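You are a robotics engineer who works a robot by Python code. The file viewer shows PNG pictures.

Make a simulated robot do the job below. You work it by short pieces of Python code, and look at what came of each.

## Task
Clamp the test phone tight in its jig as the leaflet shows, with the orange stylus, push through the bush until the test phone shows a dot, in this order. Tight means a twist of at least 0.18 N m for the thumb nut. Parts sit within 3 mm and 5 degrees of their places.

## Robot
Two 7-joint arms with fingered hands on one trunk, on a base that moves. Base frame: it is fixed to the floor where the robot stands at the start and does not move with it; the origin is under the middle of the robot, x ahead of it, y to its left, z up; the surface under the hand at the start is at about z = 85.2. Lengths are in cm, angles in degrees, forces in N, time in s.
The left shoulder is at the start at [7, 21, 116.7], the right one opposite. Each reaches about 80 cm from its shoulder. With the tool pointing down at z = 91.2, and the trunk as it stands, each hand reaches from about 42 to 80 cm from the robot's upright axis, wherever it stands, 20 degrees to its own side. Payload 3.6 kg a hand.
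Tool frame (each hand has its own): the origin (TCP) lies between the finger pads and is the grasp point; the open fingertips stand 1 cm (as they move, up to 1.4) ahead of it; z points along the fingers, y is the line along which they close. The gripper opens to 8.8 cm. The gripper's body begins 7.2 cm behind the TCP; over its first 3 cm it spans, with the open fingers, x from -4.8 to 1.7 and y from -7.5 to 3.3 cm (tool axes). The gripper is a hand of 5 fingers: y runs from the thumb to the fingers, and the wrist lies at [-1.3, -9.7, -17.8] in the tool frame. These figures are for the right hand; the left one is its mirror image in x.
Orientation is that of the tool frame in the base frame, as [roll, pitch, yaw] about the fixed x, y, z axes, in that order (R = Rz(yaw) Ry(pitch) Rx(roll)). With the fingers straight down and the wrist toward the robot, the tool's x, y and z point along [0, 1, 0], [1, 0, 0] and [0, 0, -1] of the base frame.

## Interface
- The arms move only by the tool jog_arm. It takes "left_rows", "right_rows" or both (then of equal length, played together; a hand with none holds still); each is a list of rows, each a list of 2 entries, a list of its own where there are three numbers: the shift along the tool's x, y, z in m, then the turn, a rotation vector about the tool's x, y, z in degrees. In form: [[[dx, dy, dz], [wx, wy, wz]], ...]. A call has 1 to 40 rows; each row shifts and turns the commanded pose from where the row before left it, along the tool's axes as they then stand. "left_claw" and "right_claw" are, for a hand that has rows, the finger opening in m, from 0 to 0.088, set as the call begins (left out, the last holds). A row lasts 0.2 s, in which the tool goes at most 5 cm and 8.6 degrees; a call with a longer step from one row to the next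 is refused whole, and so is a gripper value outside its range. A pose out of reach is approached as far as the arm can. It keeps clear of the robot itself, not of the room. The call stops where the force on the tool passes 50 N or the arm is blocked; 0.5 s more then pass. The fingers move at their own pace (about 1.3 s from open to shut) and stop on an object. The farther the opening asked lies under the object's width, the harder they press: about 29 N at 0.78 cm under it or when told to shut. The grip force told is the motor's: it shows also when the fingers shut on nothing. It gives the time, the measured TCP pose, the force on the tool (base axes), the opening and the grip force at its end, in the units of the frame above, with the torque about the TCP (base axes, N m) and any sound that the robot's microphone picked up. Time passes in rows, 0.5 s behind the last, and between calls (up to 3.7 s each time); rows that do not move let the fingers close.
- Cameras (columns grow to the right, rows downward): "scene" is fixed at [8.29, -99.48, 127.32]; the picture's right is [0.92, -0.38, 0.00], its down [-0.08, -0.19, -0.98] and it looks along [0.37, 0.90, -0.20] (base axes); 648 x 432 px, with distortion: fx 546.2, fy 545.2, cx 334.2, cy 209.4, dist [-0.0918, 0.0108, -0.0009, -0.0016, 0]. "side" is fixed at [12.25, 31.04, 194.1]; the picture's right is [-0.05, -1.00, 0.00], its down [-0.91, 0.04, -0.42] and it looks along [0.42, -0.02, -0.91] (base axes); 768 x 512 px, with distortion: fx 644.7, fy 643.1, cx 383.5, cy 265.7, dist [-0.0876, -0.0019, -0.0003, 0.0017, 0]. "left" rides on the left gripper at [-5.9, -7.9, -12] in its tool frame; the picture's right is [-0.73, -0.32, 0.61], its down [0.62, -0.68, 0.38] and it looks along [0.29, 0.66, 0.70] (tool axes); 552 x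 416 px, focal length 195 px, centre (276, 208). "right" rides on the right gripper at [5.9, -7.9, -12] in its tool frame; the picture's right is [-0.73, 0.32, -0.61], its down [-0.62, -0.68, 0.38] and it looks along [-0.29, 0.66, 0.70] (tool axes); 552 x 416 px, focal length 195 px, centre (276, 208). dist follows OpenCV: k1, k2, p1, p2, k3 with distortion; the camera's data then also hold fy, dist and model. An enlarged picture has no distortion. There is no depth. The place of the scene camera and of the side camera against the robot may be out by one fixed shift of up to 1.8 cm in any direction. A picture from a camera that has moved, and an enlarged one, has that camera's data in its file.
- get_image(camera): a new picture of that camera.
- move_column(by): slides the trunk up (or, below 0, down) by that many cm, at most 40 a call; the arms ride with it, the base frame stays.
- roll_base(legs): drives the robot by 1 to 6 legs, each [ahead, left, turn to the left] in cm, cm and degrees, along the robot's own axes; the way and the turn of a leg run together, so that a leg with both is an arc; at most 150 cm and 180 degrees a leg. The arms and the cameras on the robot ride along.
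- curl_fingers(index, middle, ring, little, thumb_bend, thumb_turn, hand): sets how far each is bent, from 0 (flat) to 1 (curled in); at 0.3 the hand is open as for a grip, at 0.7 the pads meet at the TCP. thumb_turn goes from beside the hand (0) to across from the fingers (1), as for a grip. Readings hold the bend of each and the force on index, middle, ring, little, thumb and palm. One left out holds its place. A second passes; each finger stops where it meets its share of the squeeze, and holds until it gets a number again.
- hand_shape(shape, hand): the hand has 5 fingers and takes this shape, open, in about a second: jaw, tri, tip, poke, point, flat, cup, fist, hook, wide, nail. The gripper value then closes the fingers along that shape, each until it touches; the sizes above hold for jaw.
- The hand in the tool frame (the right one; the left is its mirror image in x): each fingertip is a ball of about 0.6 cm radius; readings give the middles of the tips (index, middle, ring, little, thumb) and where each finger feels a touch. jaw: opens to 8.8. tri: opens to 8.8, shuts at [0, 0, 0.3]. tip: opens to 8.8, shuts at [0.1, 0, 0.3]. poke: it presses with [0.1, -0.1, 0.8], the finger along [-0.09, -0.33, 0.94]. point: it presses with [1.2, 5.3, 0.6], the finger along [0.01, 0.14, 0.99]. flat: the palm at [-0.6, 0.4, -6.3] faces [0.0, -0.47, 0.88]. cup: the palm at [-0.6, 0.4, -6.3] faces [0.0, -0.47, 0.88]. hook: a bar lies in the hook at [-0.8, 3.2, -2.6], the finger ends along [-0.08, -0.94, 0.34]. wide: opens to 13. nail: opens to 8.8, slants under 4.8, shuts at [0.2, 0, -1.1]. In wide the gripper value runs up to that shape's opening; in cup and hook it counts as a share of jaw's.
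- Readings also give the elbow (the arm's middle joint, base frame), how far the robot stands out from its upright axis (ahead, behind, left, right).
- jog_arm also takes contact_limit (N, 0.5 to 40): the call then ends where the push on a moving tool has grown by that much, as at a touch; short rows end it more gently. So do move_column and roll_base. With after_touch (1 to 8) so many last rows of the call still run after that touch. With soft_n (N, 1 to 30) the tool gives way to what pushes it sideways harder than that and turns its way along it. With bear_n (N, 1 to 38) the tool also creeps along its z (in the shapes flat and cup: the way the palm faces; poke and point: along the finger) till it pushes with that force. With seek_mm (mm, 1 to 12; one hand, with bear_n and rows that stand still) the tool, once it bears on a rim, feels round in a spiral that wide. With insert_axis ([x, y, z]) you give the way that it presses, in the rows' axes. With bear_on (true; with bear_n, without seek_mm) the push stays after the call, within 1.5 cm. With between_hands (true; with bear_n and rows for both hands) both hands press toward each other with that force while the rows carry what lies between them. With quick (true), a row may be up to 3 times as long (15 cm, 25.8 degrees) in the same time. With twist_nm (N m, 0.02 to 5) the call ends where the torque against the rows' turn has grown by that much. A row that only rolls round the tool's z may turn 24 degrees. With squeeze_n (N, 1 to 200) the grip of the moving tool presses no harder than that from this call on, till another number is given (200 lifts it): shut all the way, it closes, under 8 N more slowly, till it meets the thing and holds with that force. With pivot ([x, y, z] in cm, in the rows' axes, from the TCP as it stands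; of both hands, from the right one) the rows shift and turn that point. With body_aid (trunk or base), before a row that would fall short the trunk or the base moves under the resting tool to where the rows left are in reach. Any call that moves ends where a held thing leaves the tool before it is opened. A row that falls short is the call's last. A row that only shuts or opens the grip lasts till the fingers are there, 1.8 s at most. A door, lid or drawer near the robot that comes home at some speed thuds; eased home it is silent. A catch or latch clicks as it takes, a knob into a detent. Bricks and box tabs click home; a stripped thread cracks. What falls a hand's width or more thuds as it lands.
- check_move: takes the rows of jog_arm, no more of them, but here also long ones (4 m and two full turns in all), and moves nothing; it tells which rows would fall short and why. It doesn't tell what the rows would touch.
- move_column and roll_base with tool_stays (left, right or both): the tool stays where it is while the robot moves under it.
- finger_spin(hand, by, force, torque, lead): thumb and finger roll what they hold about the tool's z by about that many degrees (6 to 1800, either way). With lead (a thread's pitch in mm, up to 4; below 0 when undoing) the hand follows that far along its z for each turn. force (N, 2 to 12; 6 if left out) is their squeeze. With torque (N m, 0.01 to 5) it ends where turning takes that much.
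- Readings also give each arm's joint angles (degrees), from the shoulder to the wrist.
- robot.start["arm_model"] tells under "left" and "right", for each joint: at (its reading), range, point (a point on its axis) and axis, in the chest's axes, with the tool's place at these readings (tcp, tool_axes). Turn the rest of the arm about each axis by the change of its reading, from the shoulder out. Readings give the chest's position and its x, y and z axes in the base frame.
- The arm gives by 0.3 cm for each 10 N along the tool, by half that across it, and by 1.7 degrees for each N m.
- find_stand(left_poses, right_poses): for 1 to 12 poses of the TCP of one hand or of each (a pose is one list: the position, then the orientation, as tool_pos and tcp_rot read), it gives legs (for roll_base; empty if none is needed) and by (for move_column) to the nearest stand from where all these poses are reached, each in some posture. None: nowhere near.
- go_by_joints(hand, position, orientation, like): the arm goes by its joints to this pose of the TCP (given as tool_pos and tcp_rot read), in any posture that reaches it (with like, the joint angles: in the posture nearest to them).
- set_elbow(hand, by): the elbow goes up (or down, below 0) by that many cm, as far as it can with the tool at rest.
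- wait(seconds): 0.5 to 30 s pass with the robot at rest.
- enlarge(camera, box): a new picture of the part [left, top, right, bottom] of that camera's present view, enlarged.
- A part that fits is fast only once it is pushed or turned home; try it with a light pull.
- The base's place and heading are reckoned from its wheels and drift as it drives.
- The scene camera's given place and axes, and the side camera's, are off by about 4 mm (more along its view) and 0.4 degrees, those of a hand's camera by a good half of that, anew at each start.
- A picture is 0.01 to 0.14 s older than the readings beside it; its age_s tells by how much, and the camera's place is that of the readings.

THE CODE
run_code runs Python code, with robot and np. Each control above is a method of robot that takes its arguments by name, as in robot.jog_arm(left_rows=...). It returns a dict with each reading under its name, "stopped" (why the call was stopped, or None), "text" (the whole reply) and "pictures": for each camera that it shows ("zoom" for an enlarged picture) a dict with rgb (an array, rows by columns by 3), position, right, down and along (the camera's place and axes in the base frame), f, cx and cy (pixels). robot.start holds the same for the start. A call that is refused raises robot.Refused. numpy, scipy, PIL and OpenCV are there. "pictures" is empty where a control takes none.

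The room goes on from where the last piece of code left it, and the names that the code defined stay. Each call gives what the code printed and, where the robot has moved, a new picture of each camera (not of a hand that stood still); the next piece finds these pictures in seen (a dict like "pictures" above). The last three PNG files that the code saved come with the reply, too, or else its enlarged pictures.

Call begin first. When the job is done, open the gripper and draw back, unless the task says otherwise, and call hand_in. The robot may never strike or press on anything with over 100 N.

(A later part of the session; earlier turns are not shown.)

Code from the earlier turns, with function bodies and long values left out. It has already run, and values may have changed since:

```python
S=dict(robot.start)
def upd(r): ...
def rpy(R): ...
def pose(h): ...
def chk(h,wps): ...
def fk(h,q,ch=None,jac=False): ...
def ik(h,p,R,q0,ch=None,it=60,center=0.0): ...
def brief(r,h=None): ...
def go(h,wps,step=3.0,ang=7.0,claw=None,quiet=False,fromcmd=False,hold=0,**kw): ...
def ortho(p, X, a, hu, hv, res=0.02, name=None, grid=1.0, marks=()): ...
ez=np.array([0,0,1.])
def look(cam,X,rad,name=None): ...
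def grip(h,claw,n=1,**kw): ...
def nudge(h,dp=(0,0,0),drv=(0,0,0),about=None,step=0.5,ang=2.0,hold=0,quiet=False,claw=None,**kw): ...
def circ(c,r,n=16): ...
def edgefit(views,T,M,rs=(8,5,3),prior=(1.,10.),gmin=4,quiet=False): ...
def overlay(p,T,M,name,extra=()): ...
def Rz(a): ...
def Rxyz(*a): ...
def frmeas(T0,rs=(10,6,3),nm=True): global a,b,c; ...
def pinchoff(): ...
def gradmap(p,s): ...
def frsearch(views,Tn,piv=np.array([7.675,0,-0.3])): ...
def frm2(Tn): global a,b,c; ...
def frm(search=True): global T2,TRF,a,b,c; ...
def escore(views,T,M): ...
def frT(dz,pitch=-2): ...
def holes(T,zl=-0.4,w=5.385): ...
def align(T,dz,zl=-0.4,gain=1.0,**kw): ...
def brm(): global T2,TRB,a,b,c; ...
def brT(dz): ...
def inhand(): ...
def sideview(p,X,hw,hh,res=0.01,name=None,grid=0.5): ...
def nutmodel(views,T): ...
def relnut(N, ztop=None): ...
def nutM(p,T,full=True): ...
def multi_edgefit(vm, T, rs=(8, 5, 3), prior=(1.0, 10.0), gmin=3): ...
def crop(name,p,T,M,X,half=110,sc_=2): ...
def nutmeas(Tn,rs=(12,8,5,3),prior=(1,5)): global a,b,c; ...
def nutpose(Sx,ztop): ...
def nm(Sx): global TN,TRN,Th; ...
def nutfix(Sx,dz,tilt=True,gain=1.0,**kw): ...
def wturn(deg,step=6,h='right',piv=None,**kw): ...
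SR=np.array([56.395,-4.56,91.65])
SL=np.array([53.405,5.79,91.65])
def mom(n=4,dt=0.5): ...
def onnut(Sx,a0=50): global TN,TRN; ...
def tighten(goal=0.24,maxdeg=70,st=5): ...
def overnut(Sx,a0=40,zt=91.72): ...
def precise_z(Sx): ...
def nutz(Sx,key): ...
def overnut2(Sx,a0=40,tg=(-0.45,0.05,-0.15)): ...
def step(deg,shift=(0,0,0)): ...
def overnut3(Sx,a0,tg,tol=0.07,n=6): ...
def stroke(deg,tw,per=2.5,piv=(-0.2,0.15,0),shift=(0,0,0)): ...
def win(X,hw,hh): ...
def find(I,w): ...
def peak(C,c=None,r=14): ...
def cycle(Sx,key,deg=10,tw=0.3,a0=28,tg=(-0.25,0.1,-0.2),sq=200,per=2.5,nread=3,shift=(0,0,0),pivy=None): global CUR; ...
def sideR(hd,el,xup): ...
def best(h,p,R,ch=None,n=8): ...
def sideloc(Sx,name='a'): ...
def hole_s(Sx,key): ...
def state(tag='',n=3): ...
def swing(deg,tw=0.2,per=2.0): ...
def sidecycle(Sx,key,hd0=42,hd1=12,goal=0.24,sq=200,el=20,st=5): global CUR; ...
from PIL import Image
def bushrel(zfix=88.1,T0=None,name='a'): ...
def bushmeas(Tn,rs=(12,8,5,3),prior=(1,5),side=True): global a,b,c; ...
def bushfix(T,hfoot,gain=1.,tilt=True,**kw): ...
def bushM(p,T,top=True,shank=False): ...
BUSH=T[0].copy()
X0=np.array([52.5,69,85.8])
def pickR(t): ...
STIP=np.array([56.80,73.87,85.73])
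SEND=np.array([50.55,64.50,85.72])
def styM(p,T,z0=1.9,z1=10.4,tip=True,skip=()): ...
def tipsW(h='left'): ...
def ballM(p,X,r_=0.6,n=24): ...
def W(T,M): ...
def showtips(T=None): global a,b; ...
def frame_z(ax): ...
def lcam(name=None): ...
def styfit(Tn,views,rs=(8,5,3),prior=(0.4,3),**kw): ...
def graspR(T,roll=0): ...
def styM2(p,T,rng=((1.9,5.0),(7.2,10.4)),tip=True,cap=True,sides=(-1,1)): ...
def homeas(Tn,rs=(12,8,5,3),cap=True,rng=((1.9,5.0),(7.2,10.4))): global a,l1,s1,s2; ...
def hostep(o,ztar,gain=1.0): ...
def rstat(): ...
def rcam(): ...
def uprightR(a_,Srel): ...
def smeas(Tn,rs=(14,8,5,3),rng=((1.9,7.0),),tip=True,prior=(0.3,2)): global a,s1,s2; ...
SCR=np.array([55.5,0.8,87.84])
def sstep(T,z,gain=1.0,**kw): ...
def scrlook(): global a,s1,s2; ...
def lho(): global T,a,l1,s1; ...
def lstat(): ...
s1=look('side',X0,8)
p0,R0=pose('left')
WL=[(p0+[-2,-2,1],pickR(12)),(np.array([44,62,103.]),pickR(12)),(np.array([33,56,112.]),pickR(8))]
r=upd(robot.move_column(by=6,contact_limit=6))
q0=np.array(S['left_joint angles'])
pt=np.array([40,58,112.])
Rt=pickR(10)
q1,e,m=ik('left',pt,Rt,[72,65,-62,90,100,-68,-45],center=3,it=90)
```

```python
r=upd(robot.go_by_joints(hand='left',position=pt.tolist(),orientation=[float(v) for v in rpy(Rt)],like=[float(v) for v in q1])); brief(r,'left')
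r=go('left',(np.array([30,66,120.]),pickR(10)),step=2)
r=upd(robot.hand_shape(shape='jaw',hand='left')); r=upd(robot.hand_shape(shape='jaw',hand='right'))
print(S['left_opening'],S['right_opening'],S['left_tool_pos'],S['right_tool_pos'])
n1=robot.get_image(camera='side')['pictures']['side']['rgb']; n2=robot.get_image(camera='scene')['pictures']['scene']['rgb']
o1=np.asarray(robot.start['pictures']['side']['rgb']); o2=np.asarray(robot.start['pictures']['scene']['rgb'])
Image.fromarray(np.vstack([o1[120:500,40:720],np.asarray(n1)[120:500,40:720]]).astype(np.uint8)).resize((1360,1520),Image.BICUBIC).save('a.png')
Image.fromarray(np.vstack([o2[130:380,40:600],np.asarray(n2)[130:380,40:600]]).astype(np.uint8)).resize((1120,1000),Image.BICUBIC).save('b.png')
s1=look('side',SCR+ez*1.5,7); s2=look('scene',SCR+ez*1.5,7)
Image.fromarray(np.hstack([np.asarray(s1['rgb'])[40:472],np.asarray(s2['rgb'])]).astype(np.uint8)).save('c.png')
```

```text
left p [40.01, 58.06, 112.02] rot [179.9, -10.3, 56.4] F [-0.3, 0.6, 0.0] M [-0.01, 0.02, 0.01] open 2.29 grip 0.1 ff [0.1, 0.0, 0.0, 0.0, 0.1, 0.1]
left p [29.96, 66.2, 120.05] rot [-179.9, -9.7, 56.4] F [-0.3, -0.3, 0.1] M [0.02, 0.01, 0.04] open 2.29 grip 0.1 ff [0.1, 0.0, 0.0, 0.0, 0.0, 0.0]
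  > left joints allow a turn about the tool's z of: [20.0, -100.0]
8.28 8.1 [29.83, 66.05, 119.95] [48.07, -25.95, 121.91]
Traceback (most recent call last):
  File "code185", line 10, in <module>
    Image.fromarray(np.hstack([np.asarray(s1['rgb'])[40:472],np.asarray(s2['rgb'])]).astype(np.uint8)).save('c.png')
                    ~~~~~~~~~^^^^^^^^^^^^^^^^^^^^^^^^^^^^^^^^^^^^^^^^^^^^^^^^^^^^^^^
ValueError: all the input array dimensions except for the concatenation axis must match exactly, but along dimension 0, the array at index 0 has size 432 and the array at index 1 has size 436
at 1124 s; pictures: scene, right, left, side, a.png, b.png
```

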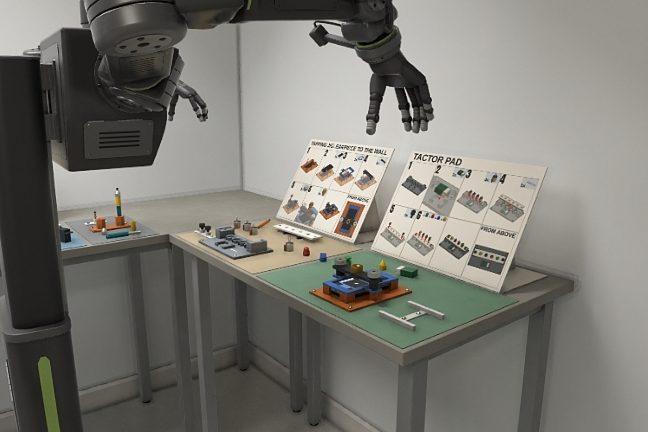

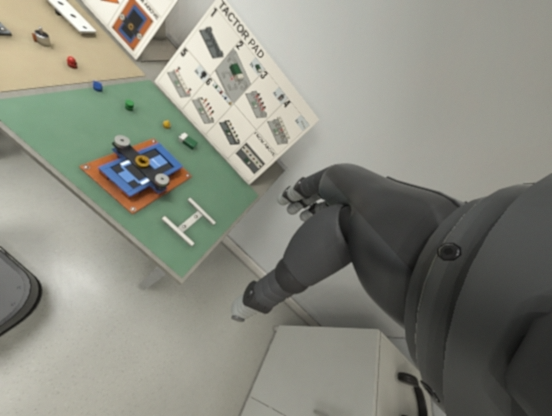

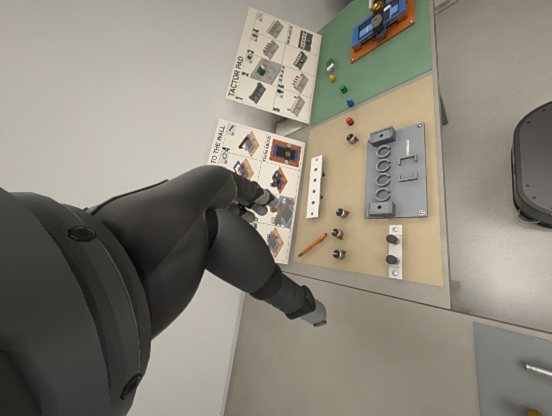

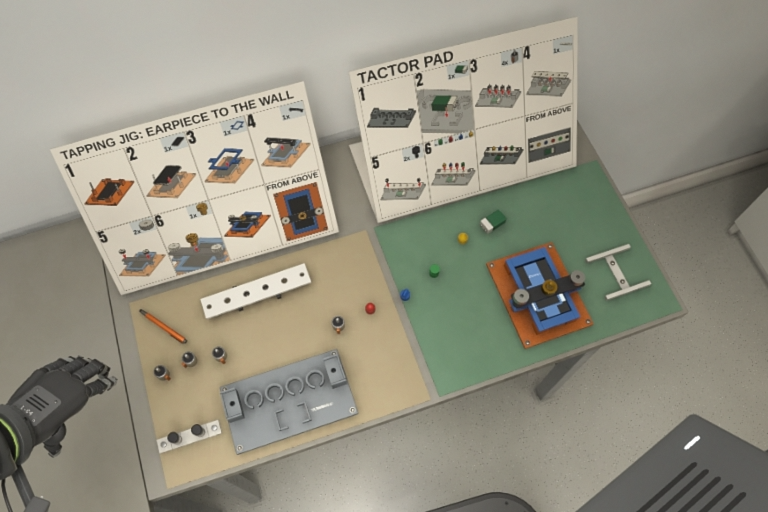

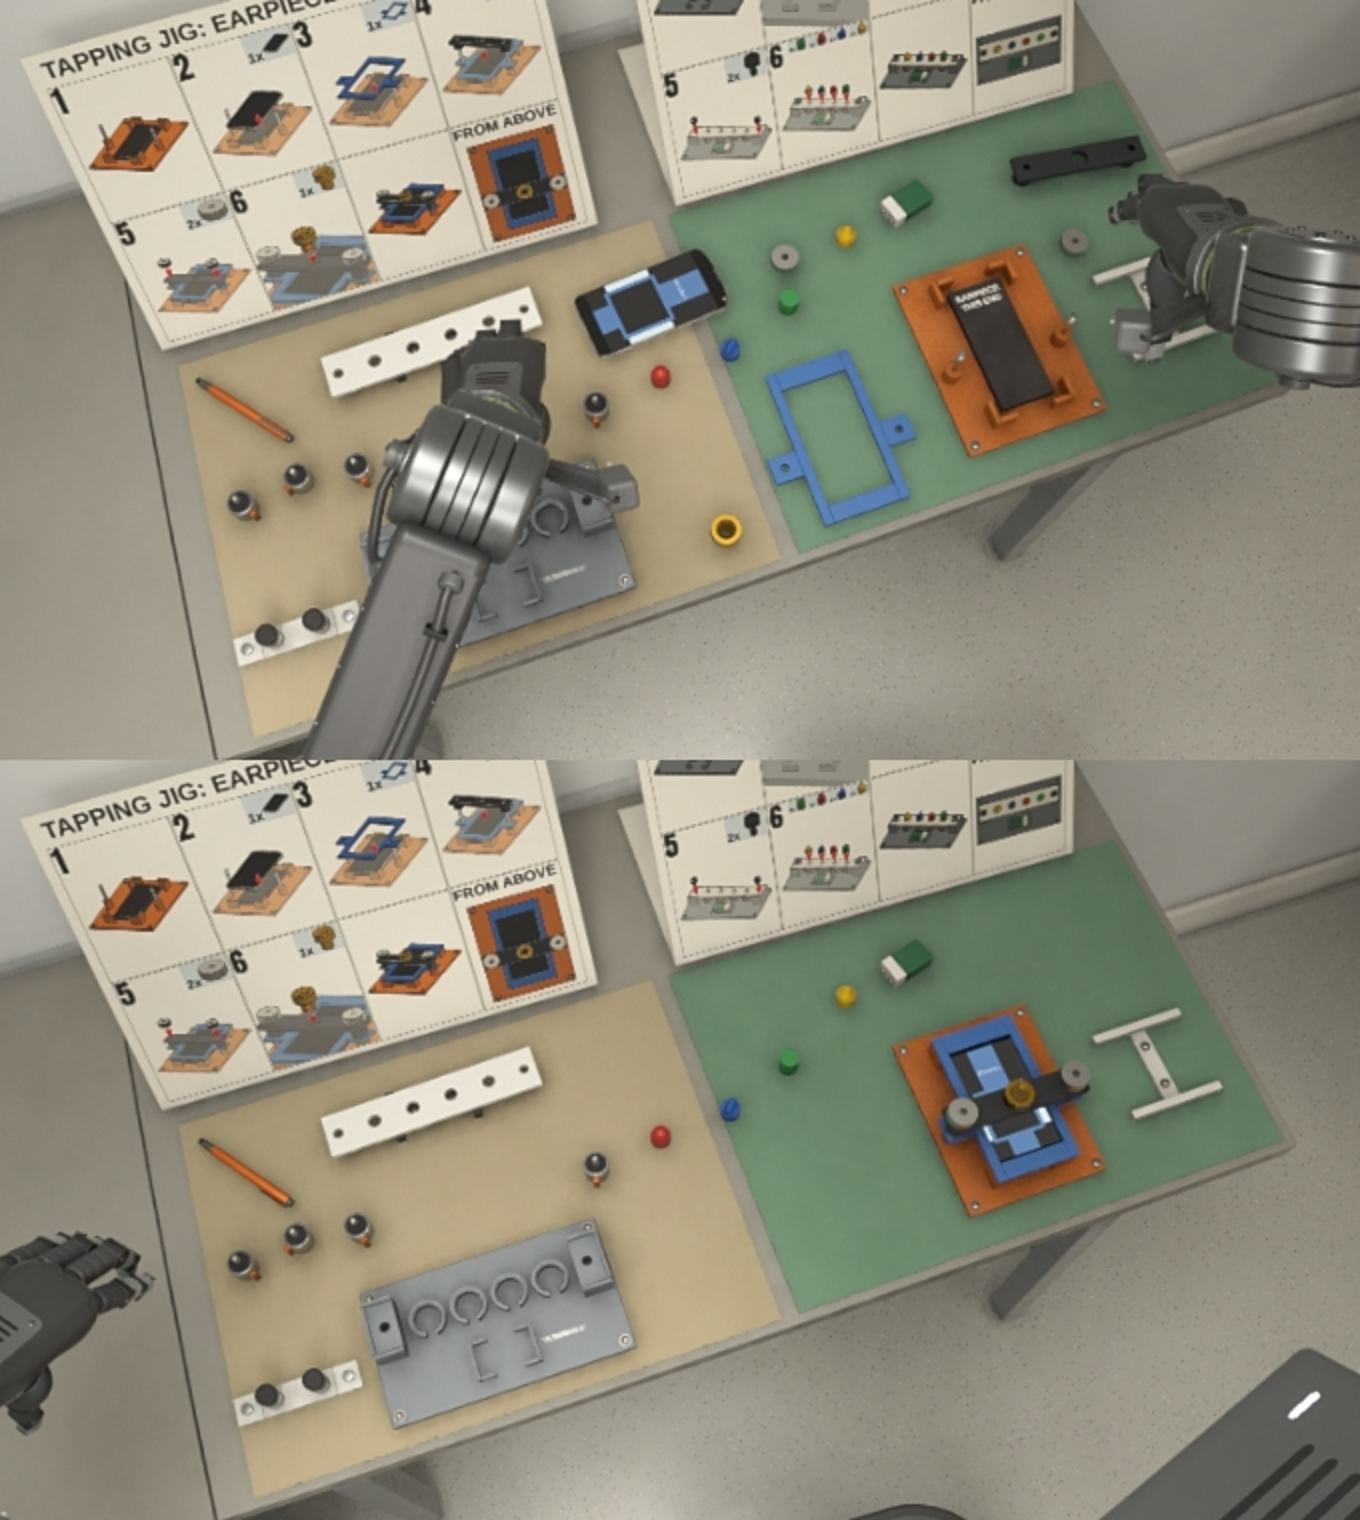

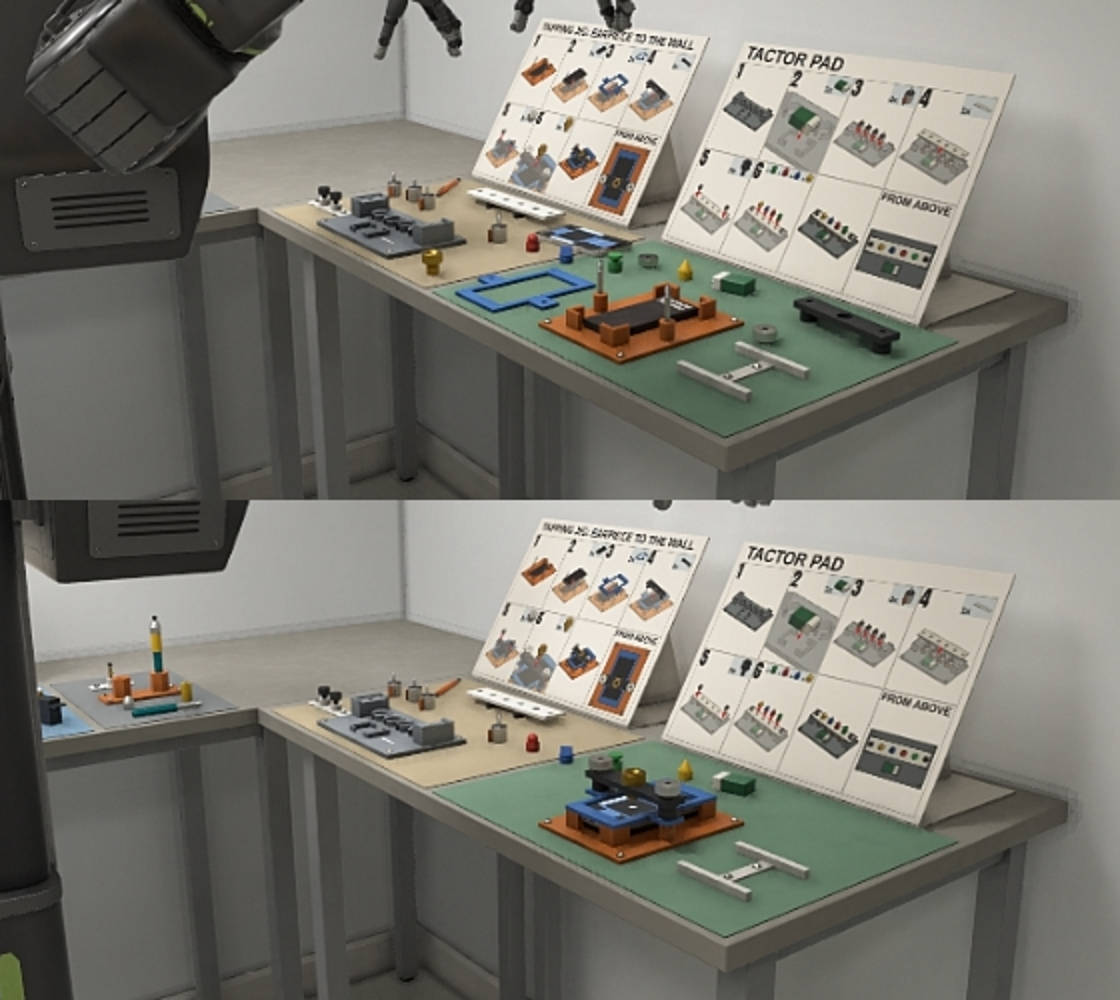

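```python
s1=look('side',SCR+ez*1.5,7,'a'); s2=look('scene',SCR+ez*1.5,7,'b')
print('nut height change',hole_s(SL,'Ls'),hole_s(SR,'Rs'))
Tb=(BUSH,np.eye(3)); T,e=multi_edgefit([(s2,bushM(s2,Tb)),(s1,bushM(s1,Tb))],Tb,rs=(6,4,3),prior=(0.3,1)); print('bush',T[0],T[1][:,2]*57.3,e)
```

```text
nut height change (-0.0001, 1.0) (-0.0091, 0.996)
bush [54.93  0.58 91.72] [-0.65 -0.53 57.29] 0.42458255525754685
at 1127 s; pictures: a.png, b.png
```

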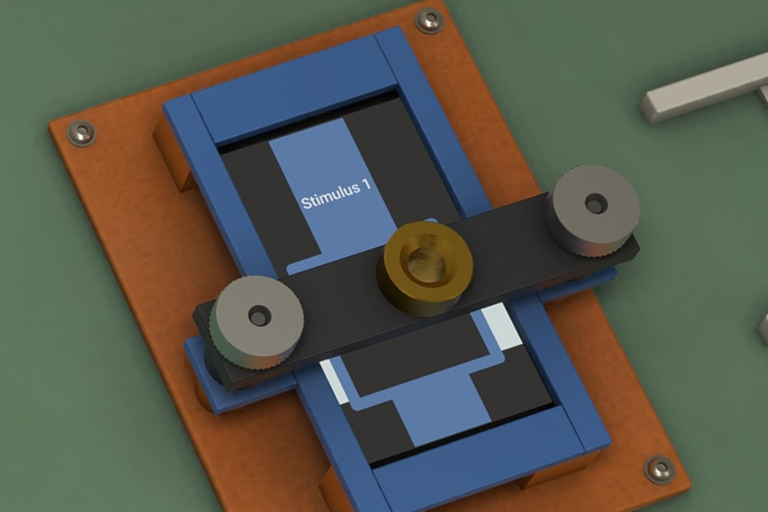

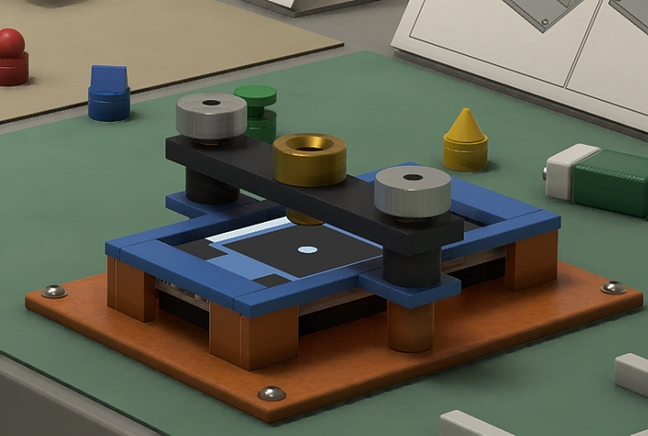

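Request:
hand_in()

```text
Handed in.
```

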